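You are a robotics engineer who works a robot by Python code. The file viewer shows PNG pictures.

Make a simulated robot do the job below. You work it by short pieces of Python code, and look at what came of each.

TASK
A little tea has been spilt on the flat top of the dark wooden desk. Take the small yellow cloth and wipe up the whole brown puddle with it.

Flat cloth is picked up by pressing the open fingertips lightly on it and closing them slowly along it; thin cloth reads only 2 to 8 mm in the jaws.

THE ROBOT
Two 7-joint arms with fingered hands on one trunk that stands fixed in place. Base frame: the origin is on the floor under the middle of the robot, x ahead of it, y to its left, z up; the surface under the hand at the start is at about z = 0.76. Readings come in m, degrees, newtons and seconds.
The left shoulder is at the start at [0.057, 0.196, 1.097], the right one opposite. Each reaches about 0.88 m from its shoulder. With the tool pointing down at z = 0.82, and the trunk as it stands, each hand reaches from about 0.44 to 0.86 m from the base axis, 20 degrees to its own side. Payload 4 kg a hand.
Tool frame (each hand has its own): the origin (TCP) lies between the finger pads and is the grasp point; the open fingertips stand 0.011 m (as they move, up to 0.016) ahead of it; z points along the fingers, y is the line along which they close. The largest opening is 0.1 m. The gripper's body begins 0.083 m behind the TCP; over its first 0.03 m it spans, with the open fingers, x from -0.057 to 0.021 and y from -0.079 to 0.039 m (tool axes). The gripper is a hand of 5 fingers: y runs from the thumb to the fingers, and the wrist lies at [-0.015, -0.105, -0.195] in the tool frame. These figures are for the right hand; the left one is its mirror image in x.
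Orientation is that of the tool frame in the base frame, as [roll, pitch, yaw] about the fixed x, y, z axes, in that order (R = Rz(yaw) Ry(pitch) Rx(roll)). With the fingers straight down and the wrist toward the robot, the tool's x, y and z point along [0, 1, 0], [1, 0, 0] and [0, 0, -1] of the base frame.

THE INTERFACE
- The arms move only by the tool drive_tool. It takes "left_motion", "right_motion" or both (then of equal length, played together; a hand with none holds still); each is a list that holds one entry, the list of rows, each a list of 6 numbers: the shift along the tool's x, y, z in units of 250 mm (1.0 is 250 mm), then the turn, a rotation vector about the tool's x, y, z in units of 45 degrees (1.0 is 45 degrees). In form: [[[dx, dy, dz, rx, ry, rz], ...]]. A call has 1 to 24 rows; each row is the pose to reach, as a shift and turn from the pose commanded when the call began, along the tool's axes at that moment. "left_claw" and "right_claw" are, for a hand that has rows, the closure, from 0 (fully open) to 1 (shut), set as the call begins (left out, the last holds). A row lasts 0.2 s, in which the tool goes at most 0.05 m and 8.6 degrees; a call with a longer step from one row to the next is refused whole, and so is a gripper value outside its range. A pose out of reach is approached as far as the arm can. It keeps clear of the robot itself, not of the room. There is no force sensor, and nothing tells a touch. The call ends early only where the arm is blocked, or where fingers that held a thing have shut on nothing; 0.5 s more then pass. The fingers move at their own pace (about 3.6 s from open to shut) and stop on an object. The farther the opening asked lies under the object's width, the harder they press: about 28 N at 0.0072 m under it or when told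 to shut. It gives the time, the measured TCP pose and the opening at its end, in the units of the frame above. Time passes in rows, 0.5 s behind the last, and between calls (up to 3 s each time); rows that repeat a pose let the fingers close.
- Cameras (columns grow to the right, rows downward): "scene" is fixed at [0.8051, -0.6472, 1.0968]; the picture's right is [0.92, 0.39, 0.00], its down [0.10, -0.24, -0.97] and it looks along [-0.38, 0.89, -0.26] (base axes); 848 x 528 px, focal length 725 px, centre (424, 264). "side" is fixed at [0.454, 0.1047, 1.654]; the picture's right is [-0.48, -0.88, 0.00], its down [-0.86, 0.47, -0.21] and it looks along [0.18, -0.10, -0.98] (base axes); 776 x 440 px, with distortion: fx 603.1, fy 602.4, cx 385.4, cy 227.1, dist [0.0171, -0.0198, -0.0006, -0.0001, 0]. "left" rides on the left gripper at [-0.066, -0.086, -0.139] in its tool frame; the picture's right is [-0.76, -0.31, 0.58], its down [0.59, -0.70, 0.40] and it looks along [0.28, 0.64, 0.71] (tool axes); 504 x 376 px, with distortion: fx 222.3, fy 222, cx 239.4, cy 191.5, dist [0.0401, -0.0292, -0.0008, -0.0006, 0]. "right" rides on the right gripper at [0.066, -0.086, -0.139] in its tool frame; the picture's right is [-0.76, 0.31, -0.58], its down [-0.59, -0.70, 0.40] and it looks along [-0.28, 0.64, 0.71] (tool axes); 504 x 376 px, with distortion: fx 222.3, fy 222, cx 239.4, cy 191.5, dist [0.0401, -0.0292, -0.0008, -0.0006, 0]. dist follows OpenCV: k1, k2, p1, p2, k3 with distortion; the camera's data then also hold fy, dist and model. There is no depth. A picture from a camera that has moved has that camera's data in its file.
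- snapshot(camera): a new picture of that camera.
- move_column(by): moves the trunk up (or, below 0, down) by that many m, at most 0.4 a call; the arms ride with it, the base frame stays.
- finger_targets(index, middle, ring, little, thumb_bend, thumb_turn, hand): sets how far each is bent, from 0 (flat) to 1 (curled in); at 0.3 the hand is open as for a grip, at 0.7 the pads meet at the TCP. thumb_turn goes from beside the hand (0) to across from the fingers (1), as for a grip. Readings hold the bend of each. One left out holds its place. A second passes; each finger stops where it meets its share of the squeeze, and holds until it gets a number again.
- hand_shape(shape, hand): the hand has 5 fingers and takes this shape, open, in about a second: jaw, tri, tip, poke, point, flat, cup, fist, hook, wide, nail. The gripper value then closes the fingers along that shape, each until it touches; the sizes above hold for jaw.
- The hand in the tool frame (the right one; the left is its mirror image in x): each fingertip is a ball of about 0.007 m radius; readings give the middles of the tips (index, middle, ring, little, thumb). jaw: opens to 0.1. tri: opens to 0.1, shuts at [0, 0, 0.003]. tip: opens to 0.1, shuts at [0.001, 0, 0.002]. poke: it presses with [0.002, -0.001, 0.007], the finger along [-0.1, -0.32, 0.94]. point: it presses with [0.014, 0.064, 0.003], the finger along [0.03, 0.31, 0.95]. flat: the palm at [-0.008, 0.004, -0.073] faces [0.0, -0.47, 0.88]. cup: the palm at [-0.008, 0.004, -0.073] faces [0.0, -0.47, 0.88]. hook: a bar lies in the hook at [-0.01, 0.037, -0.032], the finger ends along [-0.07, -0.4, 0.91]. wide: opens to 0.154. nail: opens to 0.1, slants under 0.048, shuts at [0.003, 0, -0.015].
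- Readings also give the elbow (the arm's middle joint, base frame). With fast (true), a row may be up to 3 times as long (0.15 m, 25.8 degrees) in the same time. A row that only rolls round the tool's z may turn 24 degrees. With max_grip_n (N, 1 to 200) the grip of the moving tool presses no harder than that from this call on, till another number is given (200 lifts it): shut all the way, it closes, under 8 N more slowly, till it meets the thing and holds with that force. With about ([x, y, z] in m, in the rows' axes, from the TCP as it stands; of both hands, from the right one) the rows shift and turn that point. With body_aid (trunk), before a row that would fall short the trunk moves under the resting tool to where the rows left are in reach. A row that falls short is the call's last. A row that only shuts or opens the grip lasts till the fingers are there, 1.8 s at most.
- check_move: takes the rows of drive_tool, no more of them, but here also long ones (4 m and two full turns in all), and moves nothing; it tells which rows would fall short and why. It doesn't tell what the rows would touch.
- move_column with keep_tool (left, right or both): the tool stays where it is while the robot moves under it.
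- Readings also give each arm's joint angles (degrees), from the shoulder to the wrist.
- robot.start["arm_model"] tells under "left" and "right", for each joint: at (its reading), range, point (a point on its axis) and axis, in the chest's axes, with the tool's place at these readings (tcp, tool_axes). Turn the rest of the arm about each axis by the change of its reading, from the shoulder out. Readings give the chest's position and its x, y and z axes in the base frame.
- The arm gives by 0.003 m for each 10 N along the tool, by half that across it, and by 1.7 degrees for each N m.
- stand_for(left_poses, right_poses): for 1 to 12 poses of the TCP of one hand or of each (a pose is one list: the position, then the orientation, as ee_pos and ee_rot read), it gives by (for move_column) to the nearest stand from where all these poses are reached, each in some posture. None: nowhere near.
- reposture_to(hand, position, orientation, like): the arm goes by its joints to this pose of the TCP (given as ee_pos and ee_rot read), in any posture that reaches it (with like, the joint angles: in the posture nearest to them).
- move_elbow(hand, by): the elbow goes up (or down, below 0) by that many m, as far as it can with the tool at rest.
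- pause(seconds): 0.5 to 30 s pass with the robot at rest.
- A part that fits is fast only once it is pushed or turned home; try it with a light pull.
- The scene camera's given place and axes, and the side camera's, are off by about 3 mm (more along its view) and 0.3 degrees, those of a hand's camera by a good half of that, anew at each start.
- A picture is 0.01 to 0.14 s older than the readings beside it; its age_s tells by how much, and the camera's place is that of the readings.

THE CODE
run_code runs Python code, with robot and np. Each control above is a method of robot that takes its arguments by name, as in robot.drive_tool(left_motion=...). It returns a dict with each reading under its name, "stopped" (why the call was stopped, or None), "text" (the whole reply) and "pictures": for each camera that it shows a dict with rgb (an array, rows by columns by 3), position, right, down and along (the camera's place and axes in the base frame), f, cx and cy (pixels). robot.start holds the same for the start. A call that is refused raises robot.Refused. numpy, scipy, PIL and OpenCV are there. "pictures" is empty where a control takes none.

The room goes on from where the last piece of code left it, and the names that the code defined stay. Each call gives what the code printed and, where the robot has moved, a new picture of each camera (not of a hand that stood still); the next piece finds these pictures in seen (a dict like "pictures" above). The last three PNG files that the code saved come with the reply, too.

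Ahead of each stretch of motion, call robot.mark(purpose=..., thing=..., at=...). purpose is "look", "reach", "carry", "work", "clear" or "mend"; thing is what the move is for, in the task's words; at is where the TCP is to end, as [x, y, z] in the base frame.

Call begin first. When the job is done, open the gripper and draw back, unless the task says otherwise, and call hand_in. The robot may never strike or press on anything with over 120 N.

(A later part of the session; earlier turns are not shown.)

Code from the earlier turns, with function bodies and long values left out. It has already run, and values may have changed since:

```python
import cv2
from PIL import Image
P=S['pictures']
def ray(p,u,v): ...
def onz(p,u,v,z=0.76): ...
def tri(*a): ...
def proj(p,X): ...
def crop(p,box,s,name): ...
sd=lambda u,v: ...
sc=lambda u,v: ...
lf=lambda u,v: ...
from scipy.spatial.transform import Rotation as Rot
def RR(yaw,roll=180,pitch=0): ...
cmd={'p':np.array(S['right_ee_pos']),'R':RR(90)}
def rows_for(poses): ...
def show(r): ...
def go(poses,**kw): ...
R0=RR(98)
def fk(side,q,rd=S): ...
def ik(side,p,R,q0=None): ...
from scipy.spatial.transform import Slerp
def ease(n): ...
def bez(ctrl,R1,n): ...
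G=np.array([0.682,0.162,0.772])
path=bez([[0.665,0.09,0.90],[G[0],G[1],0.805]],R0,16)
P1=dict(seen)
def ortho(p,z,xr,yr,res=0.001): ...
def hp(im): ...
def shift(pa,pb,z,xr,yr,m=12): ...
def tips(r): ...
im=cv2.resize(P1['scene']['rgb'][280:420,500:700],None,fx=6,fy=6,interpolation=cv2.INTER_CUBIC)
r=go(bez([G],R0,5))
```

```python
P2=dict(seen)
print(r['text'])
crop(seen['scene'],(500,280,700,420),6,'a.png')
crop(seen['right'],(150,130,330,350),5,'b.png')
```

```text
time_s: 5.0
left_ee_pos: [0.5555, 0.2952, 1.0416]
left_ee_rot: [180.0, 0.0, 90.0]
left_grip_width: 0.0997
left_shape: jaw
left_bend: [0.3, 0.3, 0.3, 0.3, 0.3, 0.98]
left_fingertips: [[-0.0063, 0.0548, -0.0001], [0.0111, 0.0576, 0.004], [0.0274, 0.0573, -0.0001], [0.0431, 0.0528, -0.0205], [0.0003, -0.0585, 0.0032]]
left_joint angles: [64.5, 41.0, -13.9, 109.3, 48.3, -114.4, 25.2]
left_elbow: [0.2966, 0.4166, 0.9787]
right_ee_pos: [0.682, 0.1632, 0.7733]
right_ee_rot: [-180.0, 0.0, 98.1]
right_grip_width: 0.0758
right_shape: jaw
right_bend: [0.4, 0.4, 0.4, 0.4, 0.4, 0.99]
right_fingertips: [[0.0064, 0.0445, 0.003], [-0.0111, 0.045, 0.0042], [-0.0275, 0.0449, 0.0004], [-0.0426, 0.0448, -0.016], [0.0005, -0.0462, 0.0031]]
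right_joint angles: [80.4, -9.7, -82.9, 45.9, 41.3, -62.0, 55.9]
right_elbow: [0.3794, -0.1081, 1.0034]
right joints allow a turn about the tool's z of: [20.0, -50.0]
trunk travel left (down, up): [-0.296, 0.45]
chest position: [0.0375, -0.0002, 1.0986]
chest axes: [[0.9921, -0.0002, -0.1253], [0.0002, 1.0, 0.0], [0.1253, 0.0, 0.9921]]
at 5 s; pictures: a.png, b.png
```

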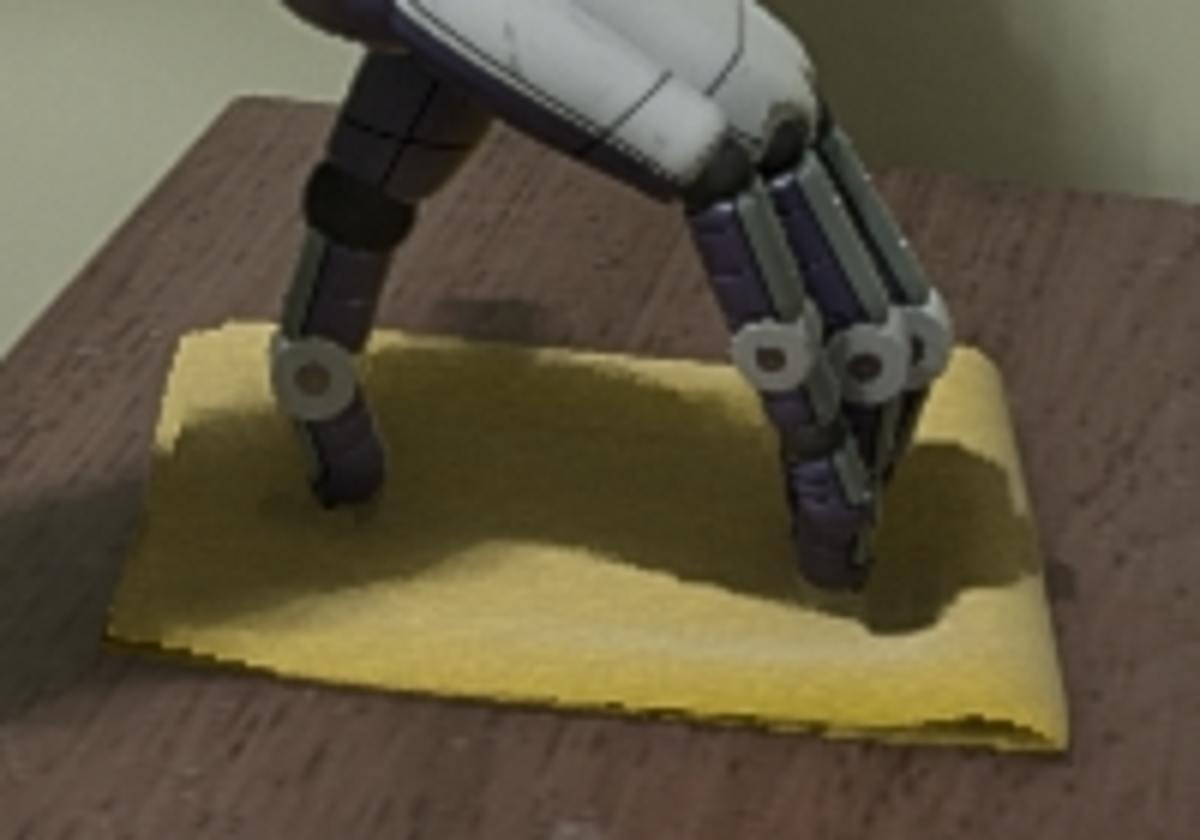

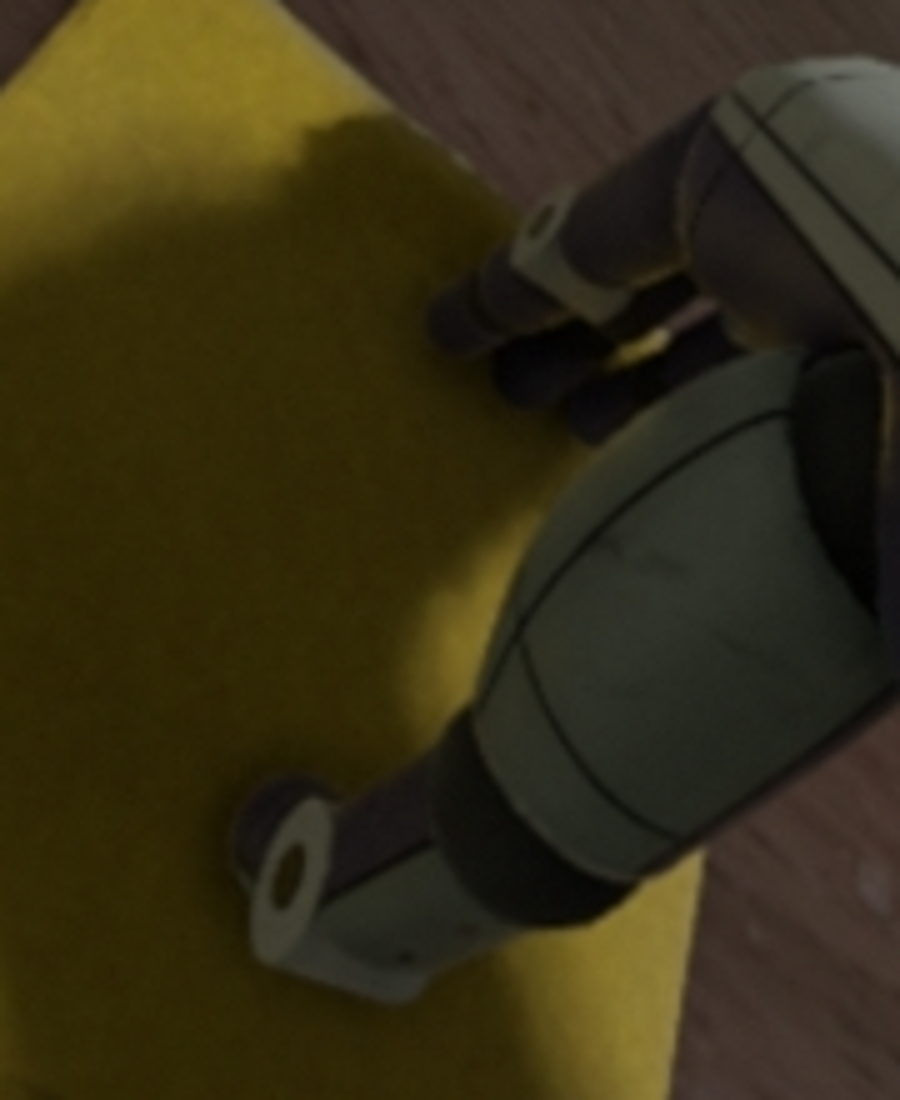

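```python
G[2]=0.767
robot.mark(purpose='reach',thing='small yellow cloth',at=G.tolist())
r=go(bez([G],R0,2))
print(tips(r))
snap=lambda c:robot.snapshot(camera=c)['pictures'][c]
crop(snap('scene'),(500,280,700,420),6,'a.png')
```

```text
{'stopped': None, 'time_s': 5.7, 'right_ee_pos': [0.683, 0.1635, 0.7726], 'right_ee_rot': [-179.9, 0.0, 98.1], 'right_grip_width': 0.0758, 'right_shape': 'jaw', 'right_bend': [0.4, 0.4, 0.4, 0.4, 0.39, 0.99], 'right_fingertips': [[0.0064, 0.0445, 0.003], [-0.0111, 0.045, 0.0042], [-0.0275, 0.0449, 0.0004], [-0.0426, 0.0448, -0.016], [0.0005, -0.0462, 0.0031]], 'right_joint angles': [80.3, -10.0, -82.8, 45.2, 41.3, -61.7, 55.6], 'right_elbow': [0.3758, -0.1059, 1.0039], "right joints allow a turn about the tool's z of": [20.0, -50.0], 'chest position': [0.0366, -0.001, 1.0991]}
[[0.7261 0.1761 0.7695]
 [0.7291 0.1589 0.7683]
 [0.7313 0.1426 0.7721]
 [0.7334 0.1276 0.7885]
 [0.6372 0.1575 0.7696]]
at 6 s; pictures: scene, side, a.png
```

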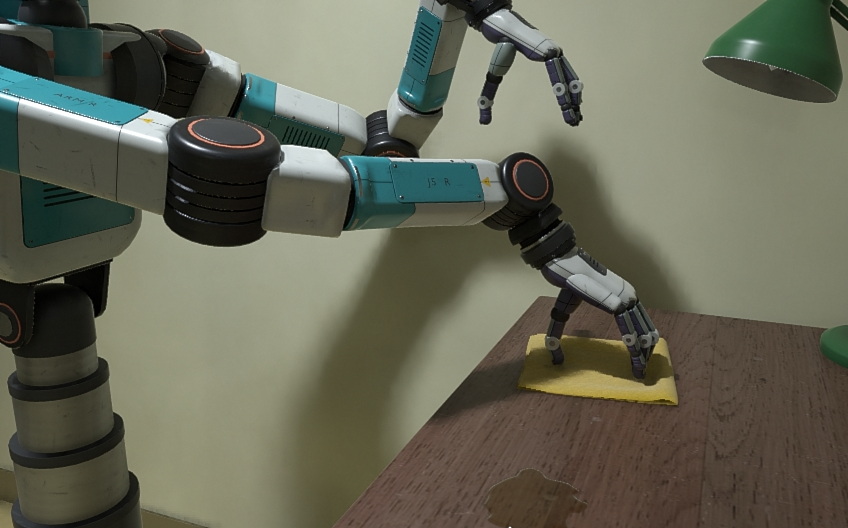

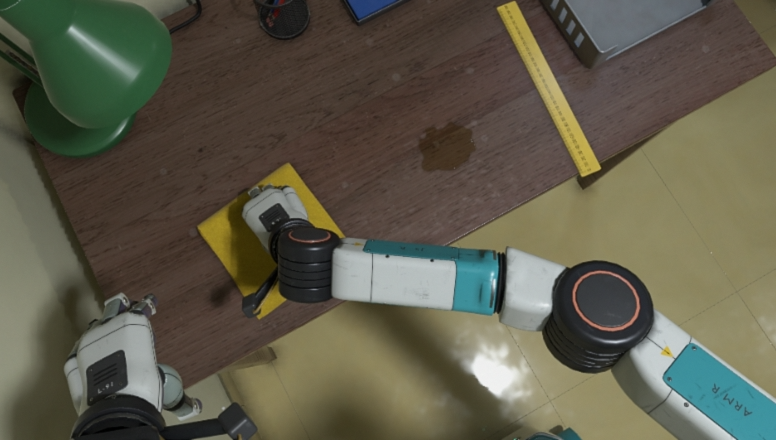

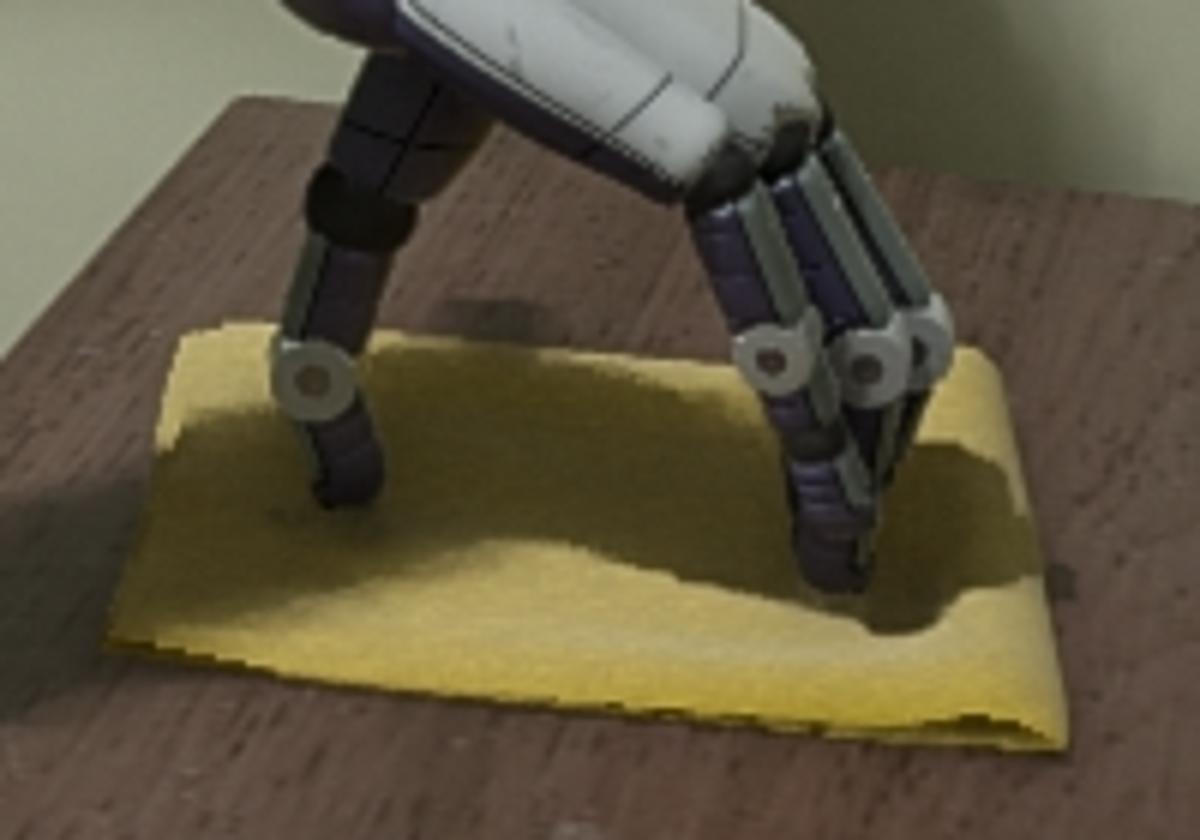

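```python
G[2]=0.7695
robot.mark(purpose='reach',thing='small yellow cloth',at=G.tolist())
r=go([(G.copy(),R0)]*14,right_claw=1.0)
print(tips(r))
crop(snap('scene'),(500,280,700,420),6,'a.png')
crop(snap('right'),(0,100,330,376),3,'b.png')
```

```text
{'stopped': None, 'time_s': 9.0, 'right_ee_pos': [0.6819, 0.1629, 0.7749], 'right_ee_rot': [-179.9, 0.0, 98.2], 'right_grip_width': 0.032, 'right_shape': 'jaw', 'right_bend': [0.7, 0.66, 0.72, 0.71, 0.47, 1.0], 'right_fingertips': [[0.0067, 0.0069, 0.002], [-0.0107, 0.0123, 0.0043], [-0.0266, -0.0006, 0.0007], [-0.0422, 0.0078, -0.0117], [0.0003, -0.0381, 0.0033]], 'right_joint angles': [80.4, -9.8, -82.7, 45.7, 41.3, -62.0, 55.7], 'right_elbow': [0.3792, -0.1073, 1.0045], "right joints allow a turn about the tool's z of": [20.0, -50.0], 'chest position': [0.0371, -0.0009, 1.0989]}
[[0.6878 0.1705 0.7729]
 [0.6956 0.1541 0.7706]
 [0.6851 0.1365 0.7742]
 [0.6957 0.1222 0.7866]
 [0.6441 0.1578 0.7717]]
at 10 s; pictures: scene, right, side, a.png, b.png
```

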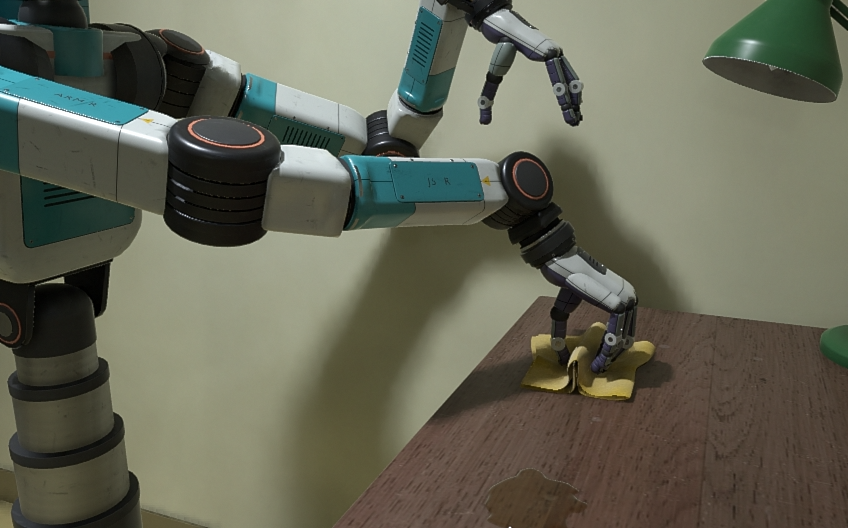

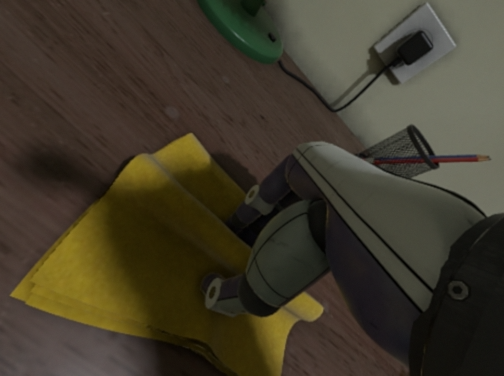

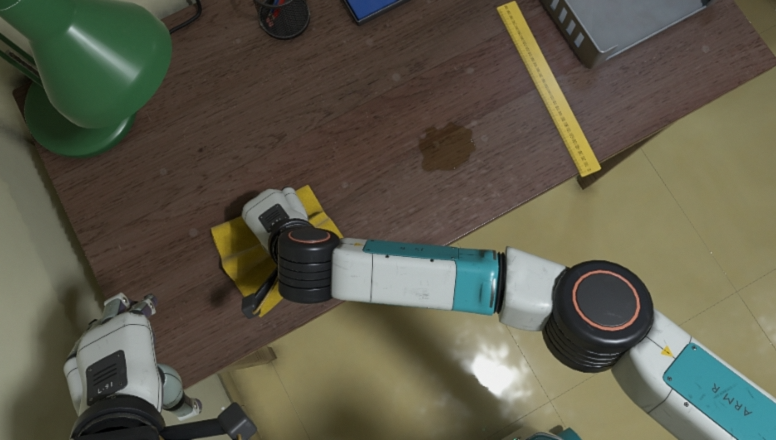

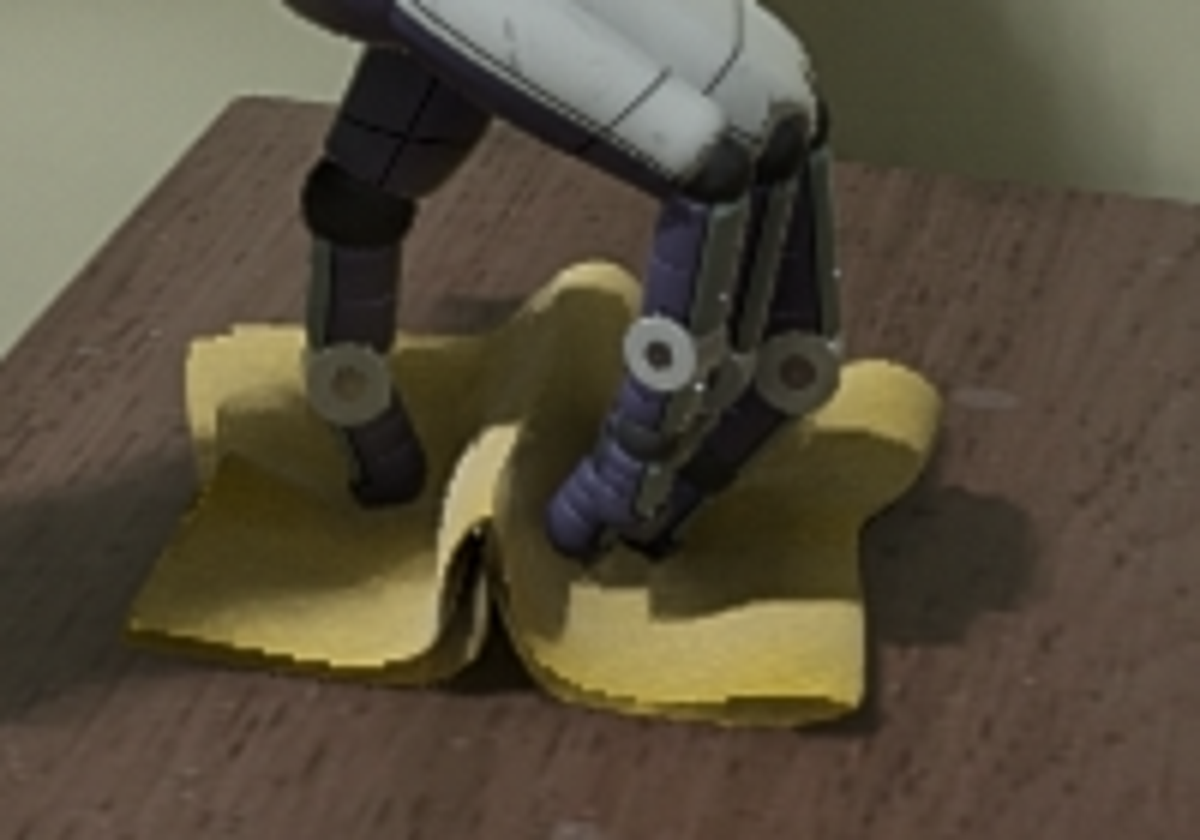

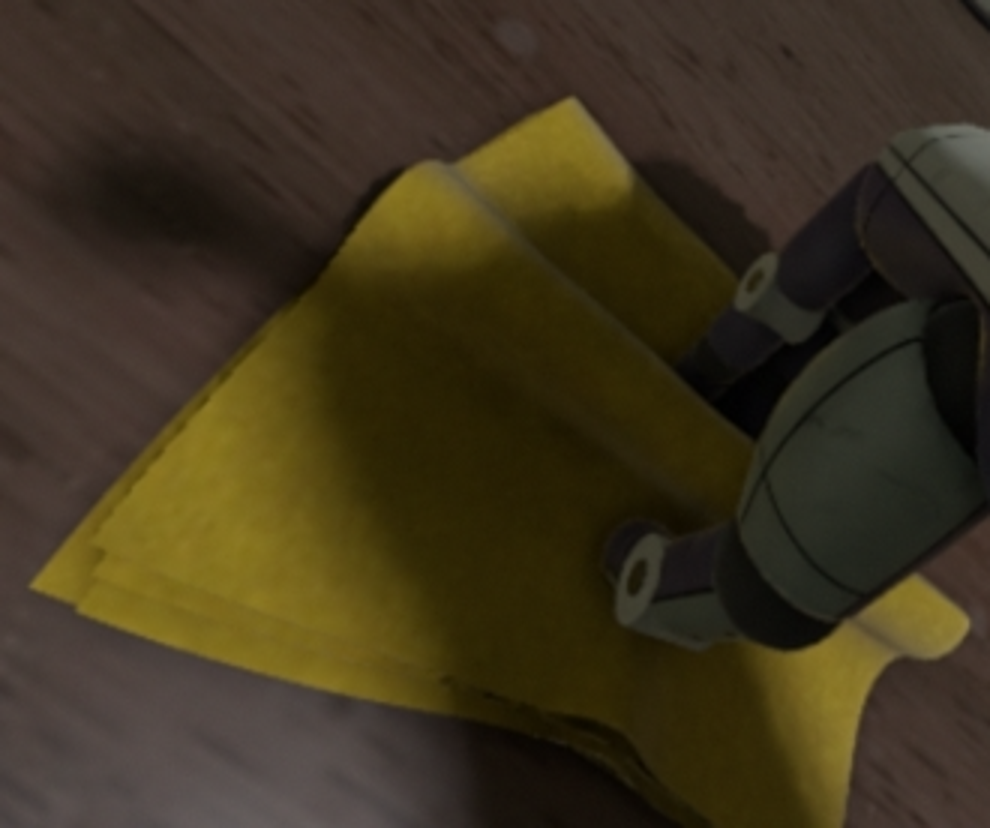

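```python
robot.mark(purpose='reach',thing='small yellow cloth',at=[G[0],G[1],0.7745])
r=go([([G[0],G[1],z],R0) for z in (0.7715,0.773,0.774,0.7745,0.7745,0.7745)],right_claw=1.0)
print(tips(r))
crop(snap('scene'),(500,280,700,420),6,'a.png')
```

```text
{'stopped': None, 'time_s': 11.0, 'right_ee_pos': [0.6826, 0.1636, 0.7747], 'right_ee_rot': [-180.0, 0.1, 98.1], 'right_grip_width': 0.0, 'right_shape': 'jaw', 'right_bend': [0.74, 0.73, 0.72, 0.73, 0.57, 1.0], 'right_fingertips': [[0.0068, -0.0011, -0.0002], [-0.0117, -0.0022, 0.0027], [-0.0266, -0.0006, 0.0007], [-0.0432, 0.0014, -0.0127], [0.0012, -0.0189, 0.0006]], 'right_joint angles': [80.4, -9.7, -82.6, 46.0, 41.1, -62.1, 55.8], 'right_elbow': [0.3783, -0.1082, 1.0045], "right joints allow a turn about the tool's z of": [20.0, -50.0], 'chest position': [0.038, 0.0009, 1.0992]}
[[0.6806 0.1702 0.7749]
 [0.6821 0.1517 0.772 ]
 [0.6858 0.1372 0.774 ]
 [0.6901 0.1211 0.7875]
 [0.6637 0.1621 0.7741]]
at 11 s; pictures: scene, right, side, a.png
```

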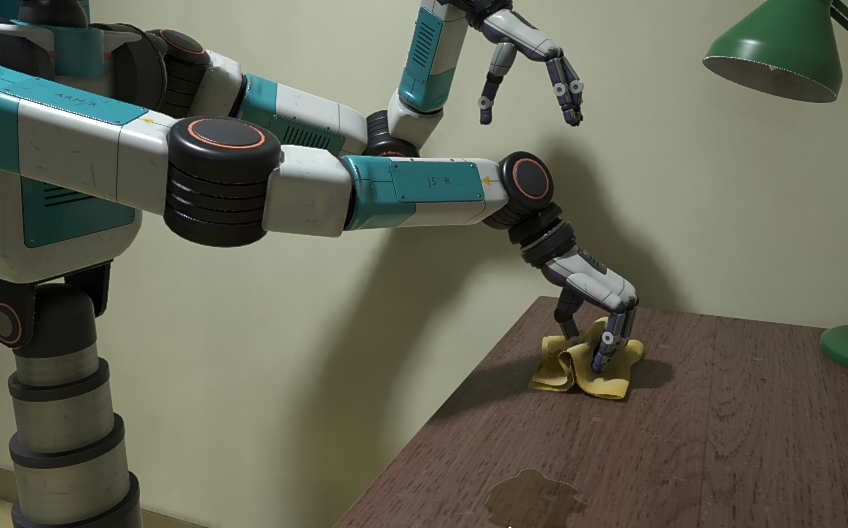

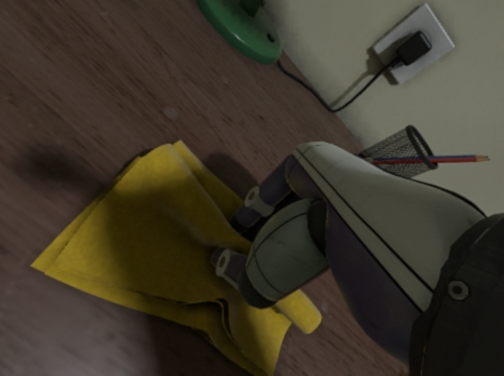

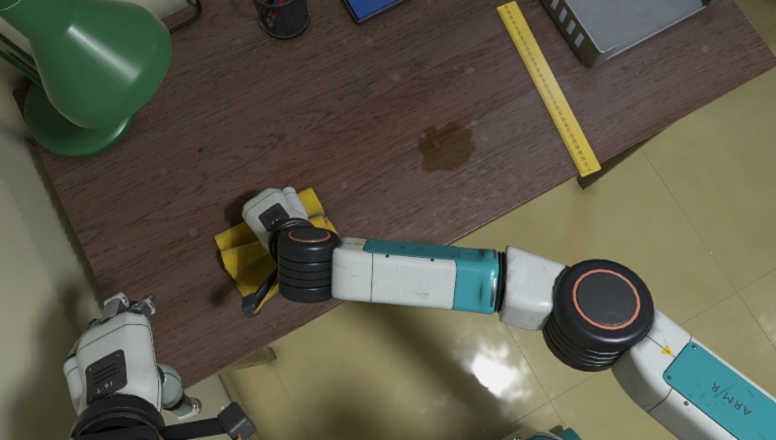

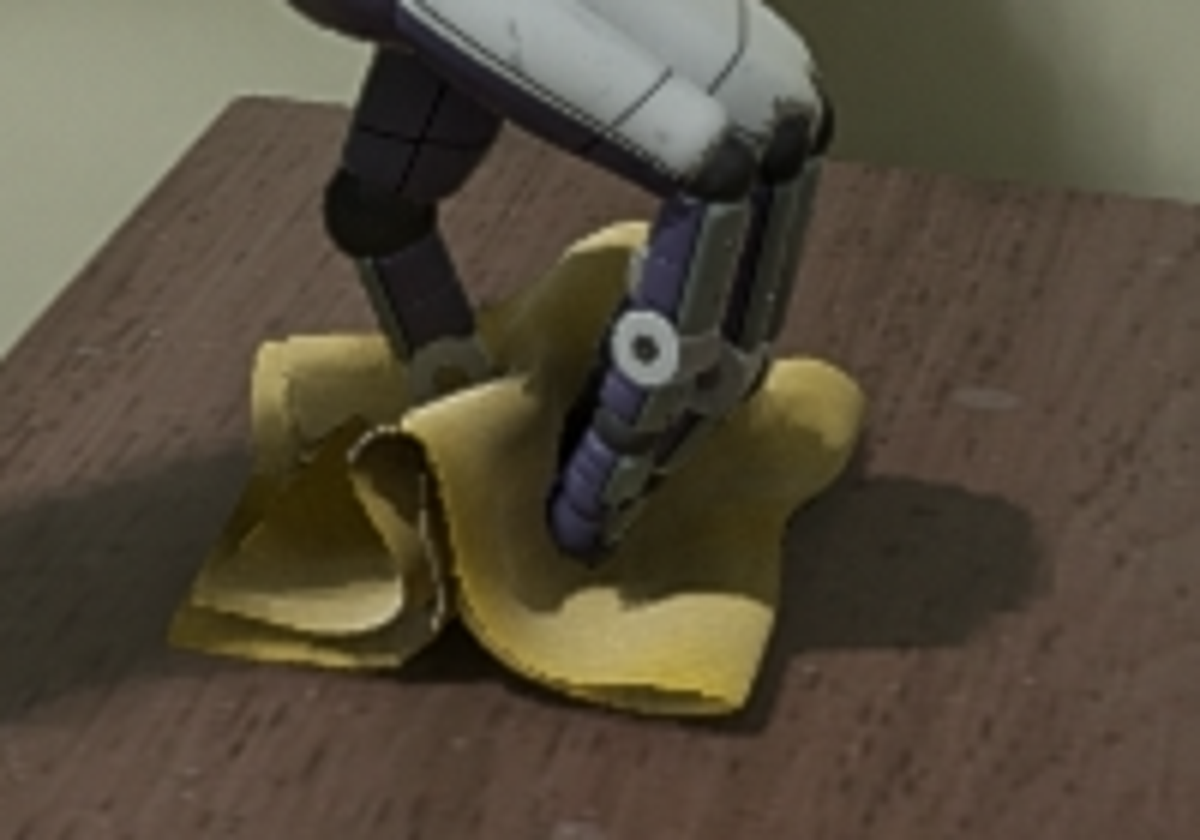

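```python
A=[0.695,0.005,0.774]
robot.mark(purpose='carry',thing='small yellow cloth',at=A)
r=go(bez([[0.682,0.155,0.815],[0.695,0.04,0.815],A],RR(94),12))
crop(snap('scene'),(460,330,700,528),5,'a.png')
crop(snap('side'),(280,90,520,260),5,'b.png')
```

```text
{'stopped': None, 'time_s': 13.8, 'right_ee_pos': [0.6958, 0.0055, 0.7749], 'right_ee_rot': [180.0, 0.1, 94.0], 'right_grip_width': 0.0, 'right_shape': 'jaw', 'right_bend': [0.74, 0.73, 0.72, 0.73, 0.58, 1.0], 'right_fingertips': [[0.0068, -0.0011, -0.0002], [-0.0117, -0.0022, 0.0027], [-0.0266, -0.0006, 0.0007], [-0.0432, 0.0014, -0.0127], [-0.0003, -0.0175, 0.0003]], 'right_joint angles': [80.1, 14.8, -83.5, 69.3, 42.8, -64.0, 58.5], 'right_elbow': [0.3825, -0.2532, 1.0004], "right joints allow a turn about the tool's z of": [60.0, -80.0], 'chest position': [0.038, 0.0008, 1.0994]}
at 14 s; pictures: scene, right, side, a.png, b.png
```

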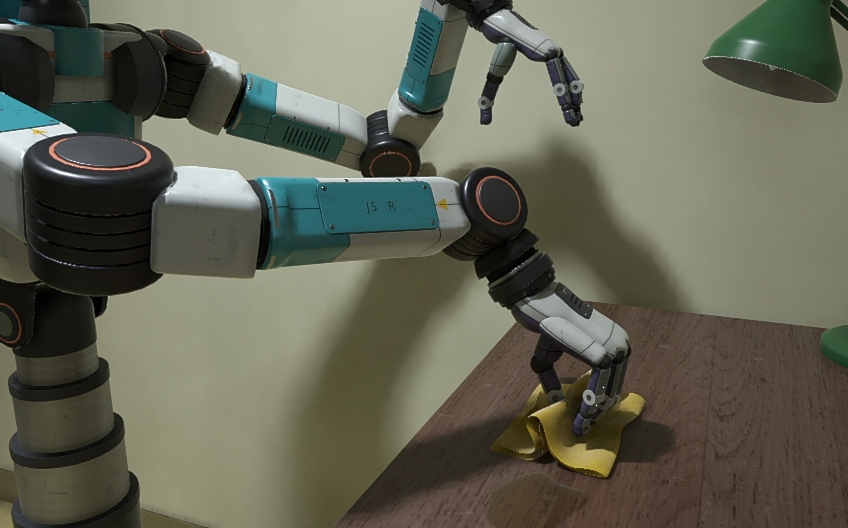

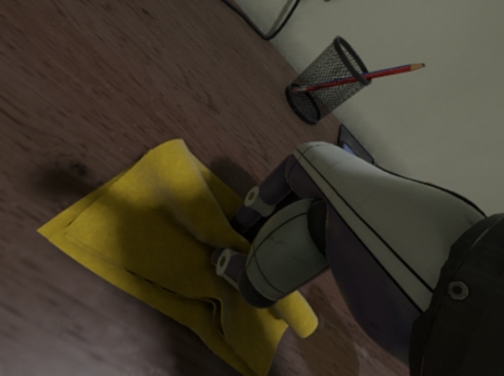

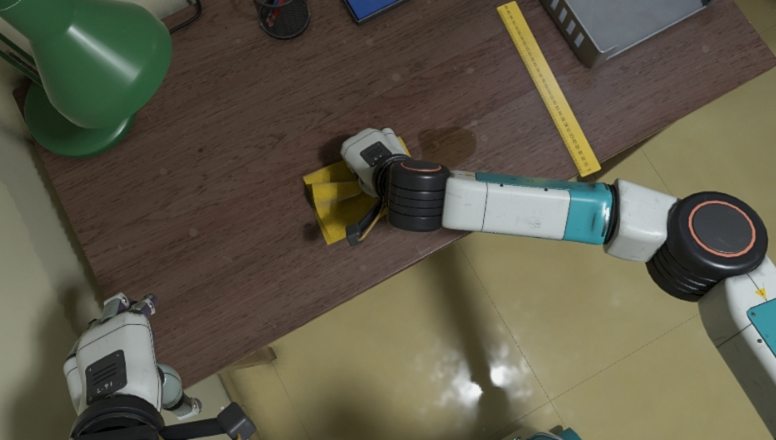

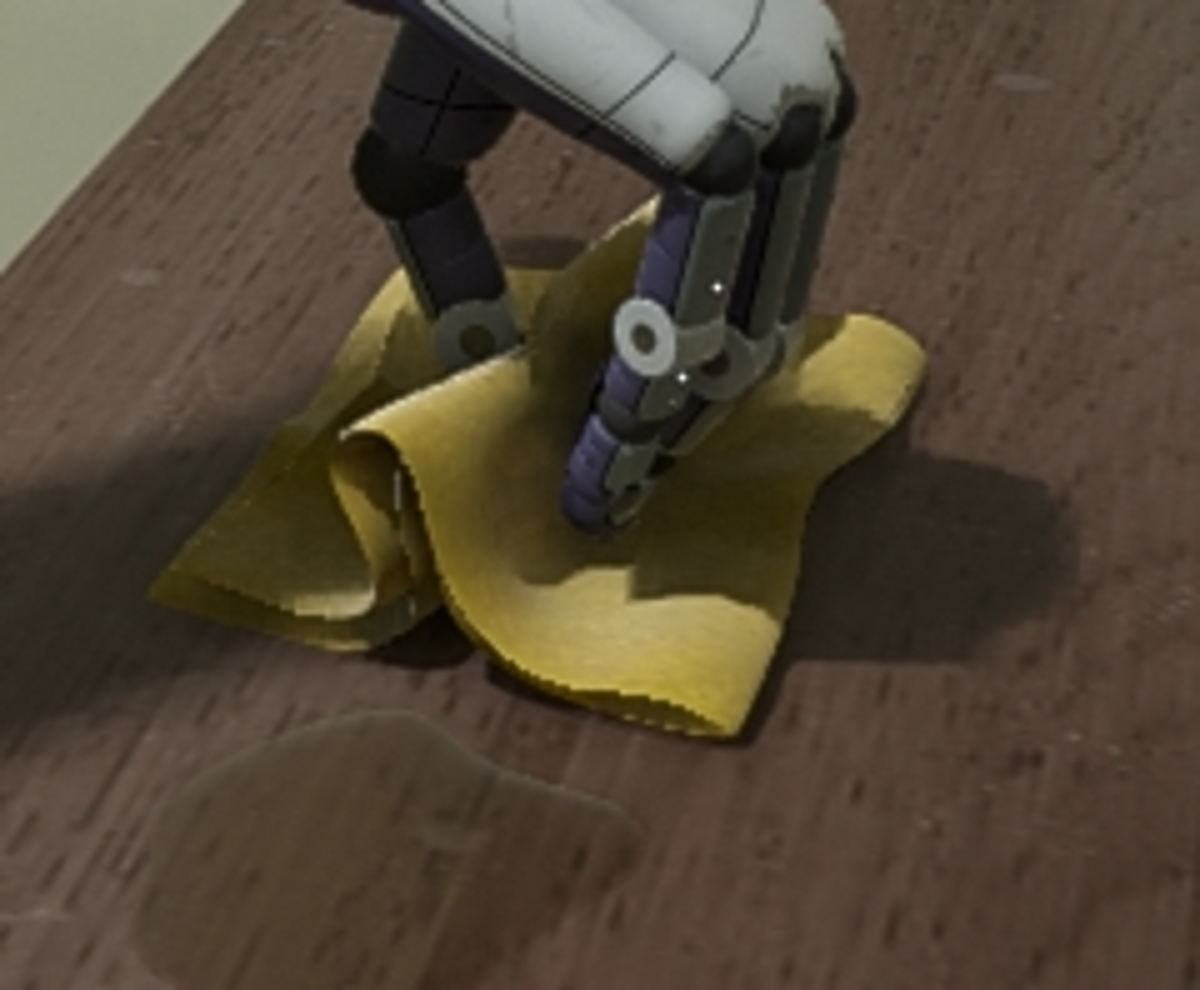

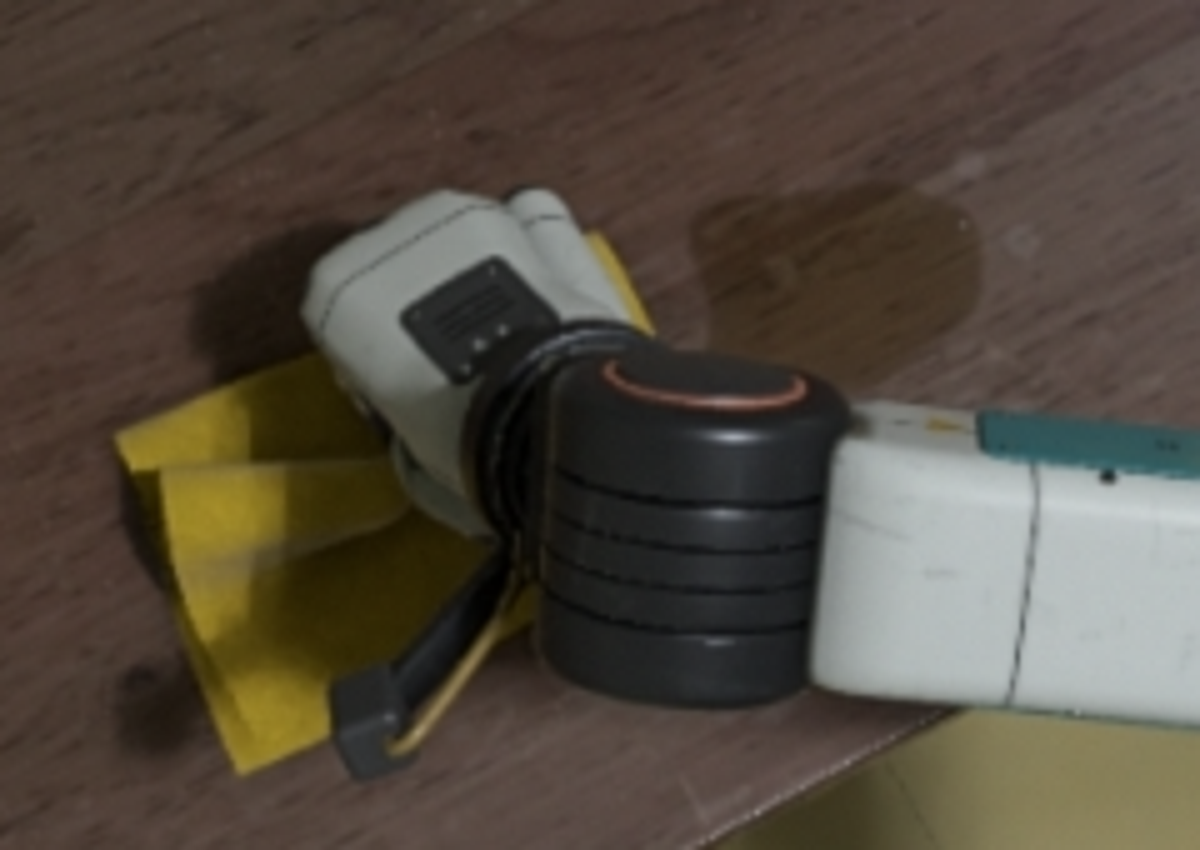

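```python
from scipy.interpolate import splprep,splev
def poly(pts,n):
    pts=np.array(pts,float);d=np.r_[0,np.cumsum(np.linalg.norm(np.diff(pts,axis=0),axis=1))]
    s=np.linspace(0,d[-1],n+1)[1:]
    return np.c_[[np.interp(s,d,pts[:,k]) for k in range(3)]].T
zw=0.770;Rw=RR(94)
arc=lambda a0,a1:[[0.689+0.021*np.cos(a),-0.166-0.021*np.sin(a),zw] for a in np.radians(np.linspace(a0,a1,6))]
robot.mark(purpose='work',thing='brown puddle',at=[0.689,-0.187,zw])
r=go([(p,Rw) for p in poly([cmd['p'],[0.698,-0.01,zw],[0.707,-0.04,zw],[0.71,-0.07,zw]]+arc(0,90),22)])
mid={c:snap(c) for c in('side','right')}
if not r['stopped']:
    robot.mark(purpose='work',thing='brown puddle',at=[0.675,0.01,zw])
    r=go([(p,Rw) for p in poly(arc(90,180)+[[0.668,-0.05,zw],[0.675,0.01,zw]],22)])
crop(mid['side'],(360,40,620,240),4,'c.png')
crop(snap('scene'),(460,330,700,528),5,'a.png')
crop(snap('side'),(300,70,540,240),5,'b.png')
```

```text
{'stopped': None, 'time_s': 18.7, 'right_ee_pos': [0.693, -0.1855, 0.7736], 'right_ee_rot': [179.6, 0.1, 94.0], 'right_grip_width': 0.0, 'right_shape': 'jaw', 'right_bend': [0.74, 0.73, 0.72, 0.73, 0.58, 1.0], 'right_fingertips': [[0.0068, -0.0011, -0.0002], [-0.0109, -0.0006, 0.0028], [-0.0266, -0.0006, 0.0007], [-0.0432, 0.0014, -0.0127], [-0.0003, -0.0175, 0.0003]], 'right_joint angles': [78.0, 39.1, -81.0, 80.1, 49.9, -55.7, 45.8], 'right_elbow': [0.329, -0.3876, 1.0071], "right joints allow a turn about the tool's z of": [100.0, -80.0], 'chest position': [0.0379, 0.0011, 1.0995]}
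{'stopped': None, 'time_s': 23.6, 'right_ee_pos': [0.6758, 0.0094, 0.7737], 'right_ee_rot': [-180.0, 0.4, 93.8], 'right_grip_width': 0.0, 'right_shape': 'jaw', 'right_bend': [0.74, 0.73, 0.72, 0.73, 0.58, 1.0], 'right_fingertips': [[0.0068, -0.0011, -0.0002], [-0.0111, -0.002, 0.0032], [-0.0266, -0.0006, 0.0007], [-0.0432, 0.0014, -0.0127], [-0.0003, -0.0175, 0.0003]], 'right_joint angles': [79.2, 16.3, -83.6, 74.6, 40.8, -66.7, 61.7], 'right_elbow': [0.3782, -0.2623, 0.9928], "right joints allow a turn about the tool's z of": [70.0, -90.0], 'chest position': [0.0365, -0.001, 1.0992]}
at 24 s; pictures: scene, right, side, c.png, a.png, b.png
```

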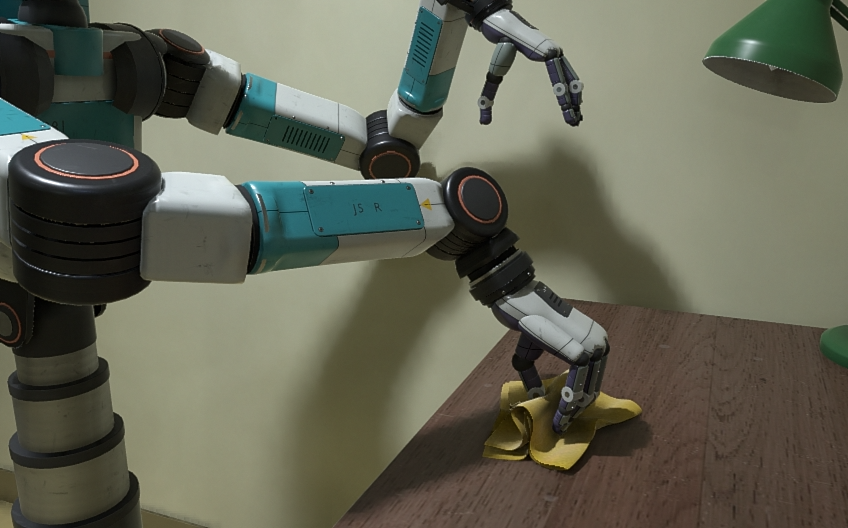

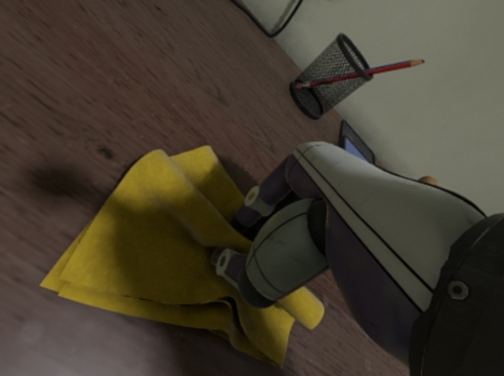

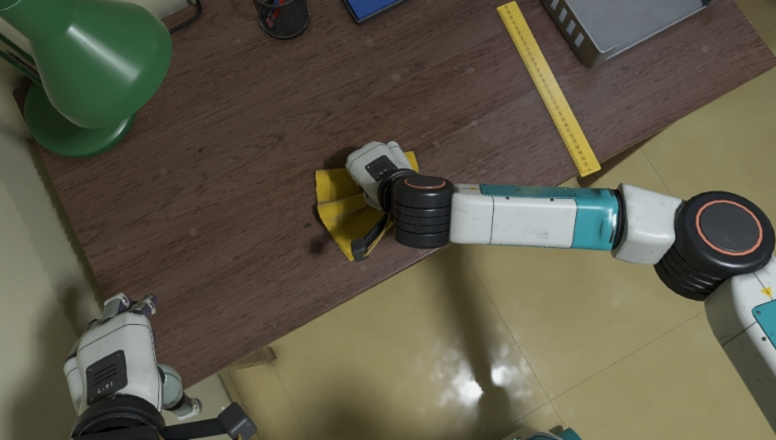

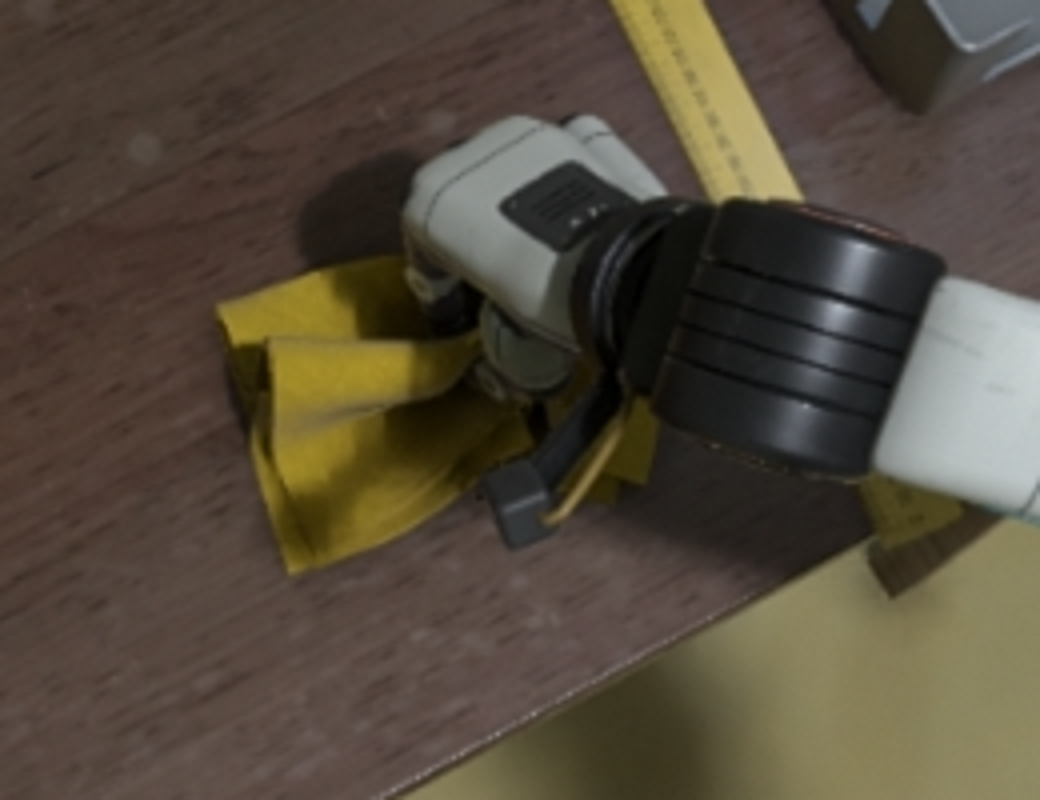

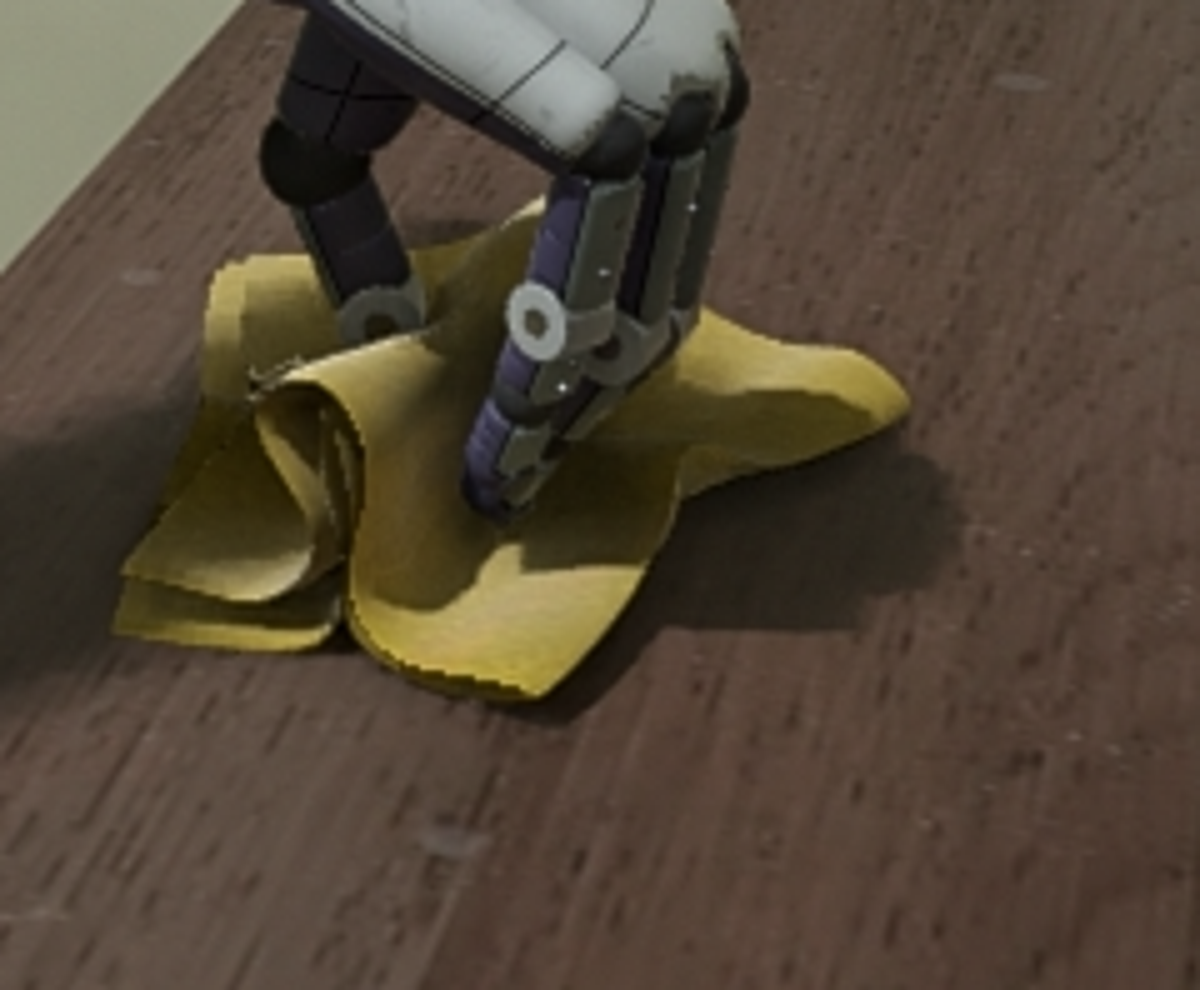

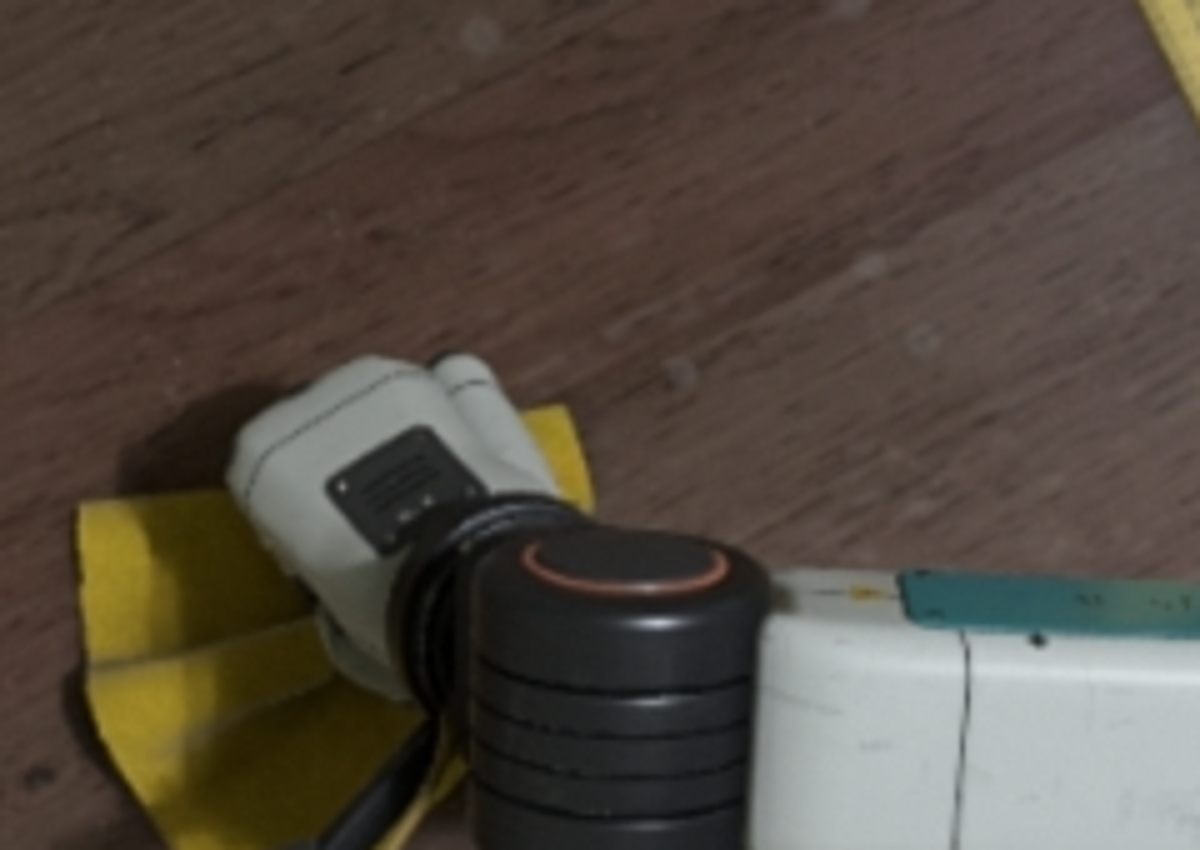

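```python
def chroma(p,box):
    a=cv2.GaussianBlur(p['rgb'].astype(np.float32),(0,0),1.2)[box[1]:box[3],box[0]:box[2]]+2
    return np.log(a[...,1]/a[...,2])
def cmp(pa,pb,box,s,name):
    a,b=chroma(pa,box),chroma(pb,box)
    g=lambda p:np.log(cv2.GaussianBlur(p['rgb'].astype(np.float32),(0,0),1)[box[1]:box[3],box[0]:box[2]]+2)
    d=g(pb)-g(pa);d-=np.median(d,axis=(0,1))
    f=lambda c:np.repeat(np.clip(128+(c-np.median(c))*700,0,255)[...,None],3,2)
    raw=np.clip(pb['rgb'][box[1]:box[3],box[0]:box[2]]*2.0,0,255)
    im=np.vstack([np.hstack([f(a),f(b)]),np.hstack([np.clip(128+d*600,0,255),raw])]).astype(np.uint8)
    Image.fromarray(cv2.resize(im,None,fx=s,fy=s,interpolation=cv2.INTER_CUBIC)).save(name)
cmp(P2['side'],seen['side'],(370,70,570,210),3,'a.png')
cmp(P2['scene'],seen['scene'],(440,430,660,528),3,'b.png')
```

```text
at 24 s; pictures: a.png, b.png
```

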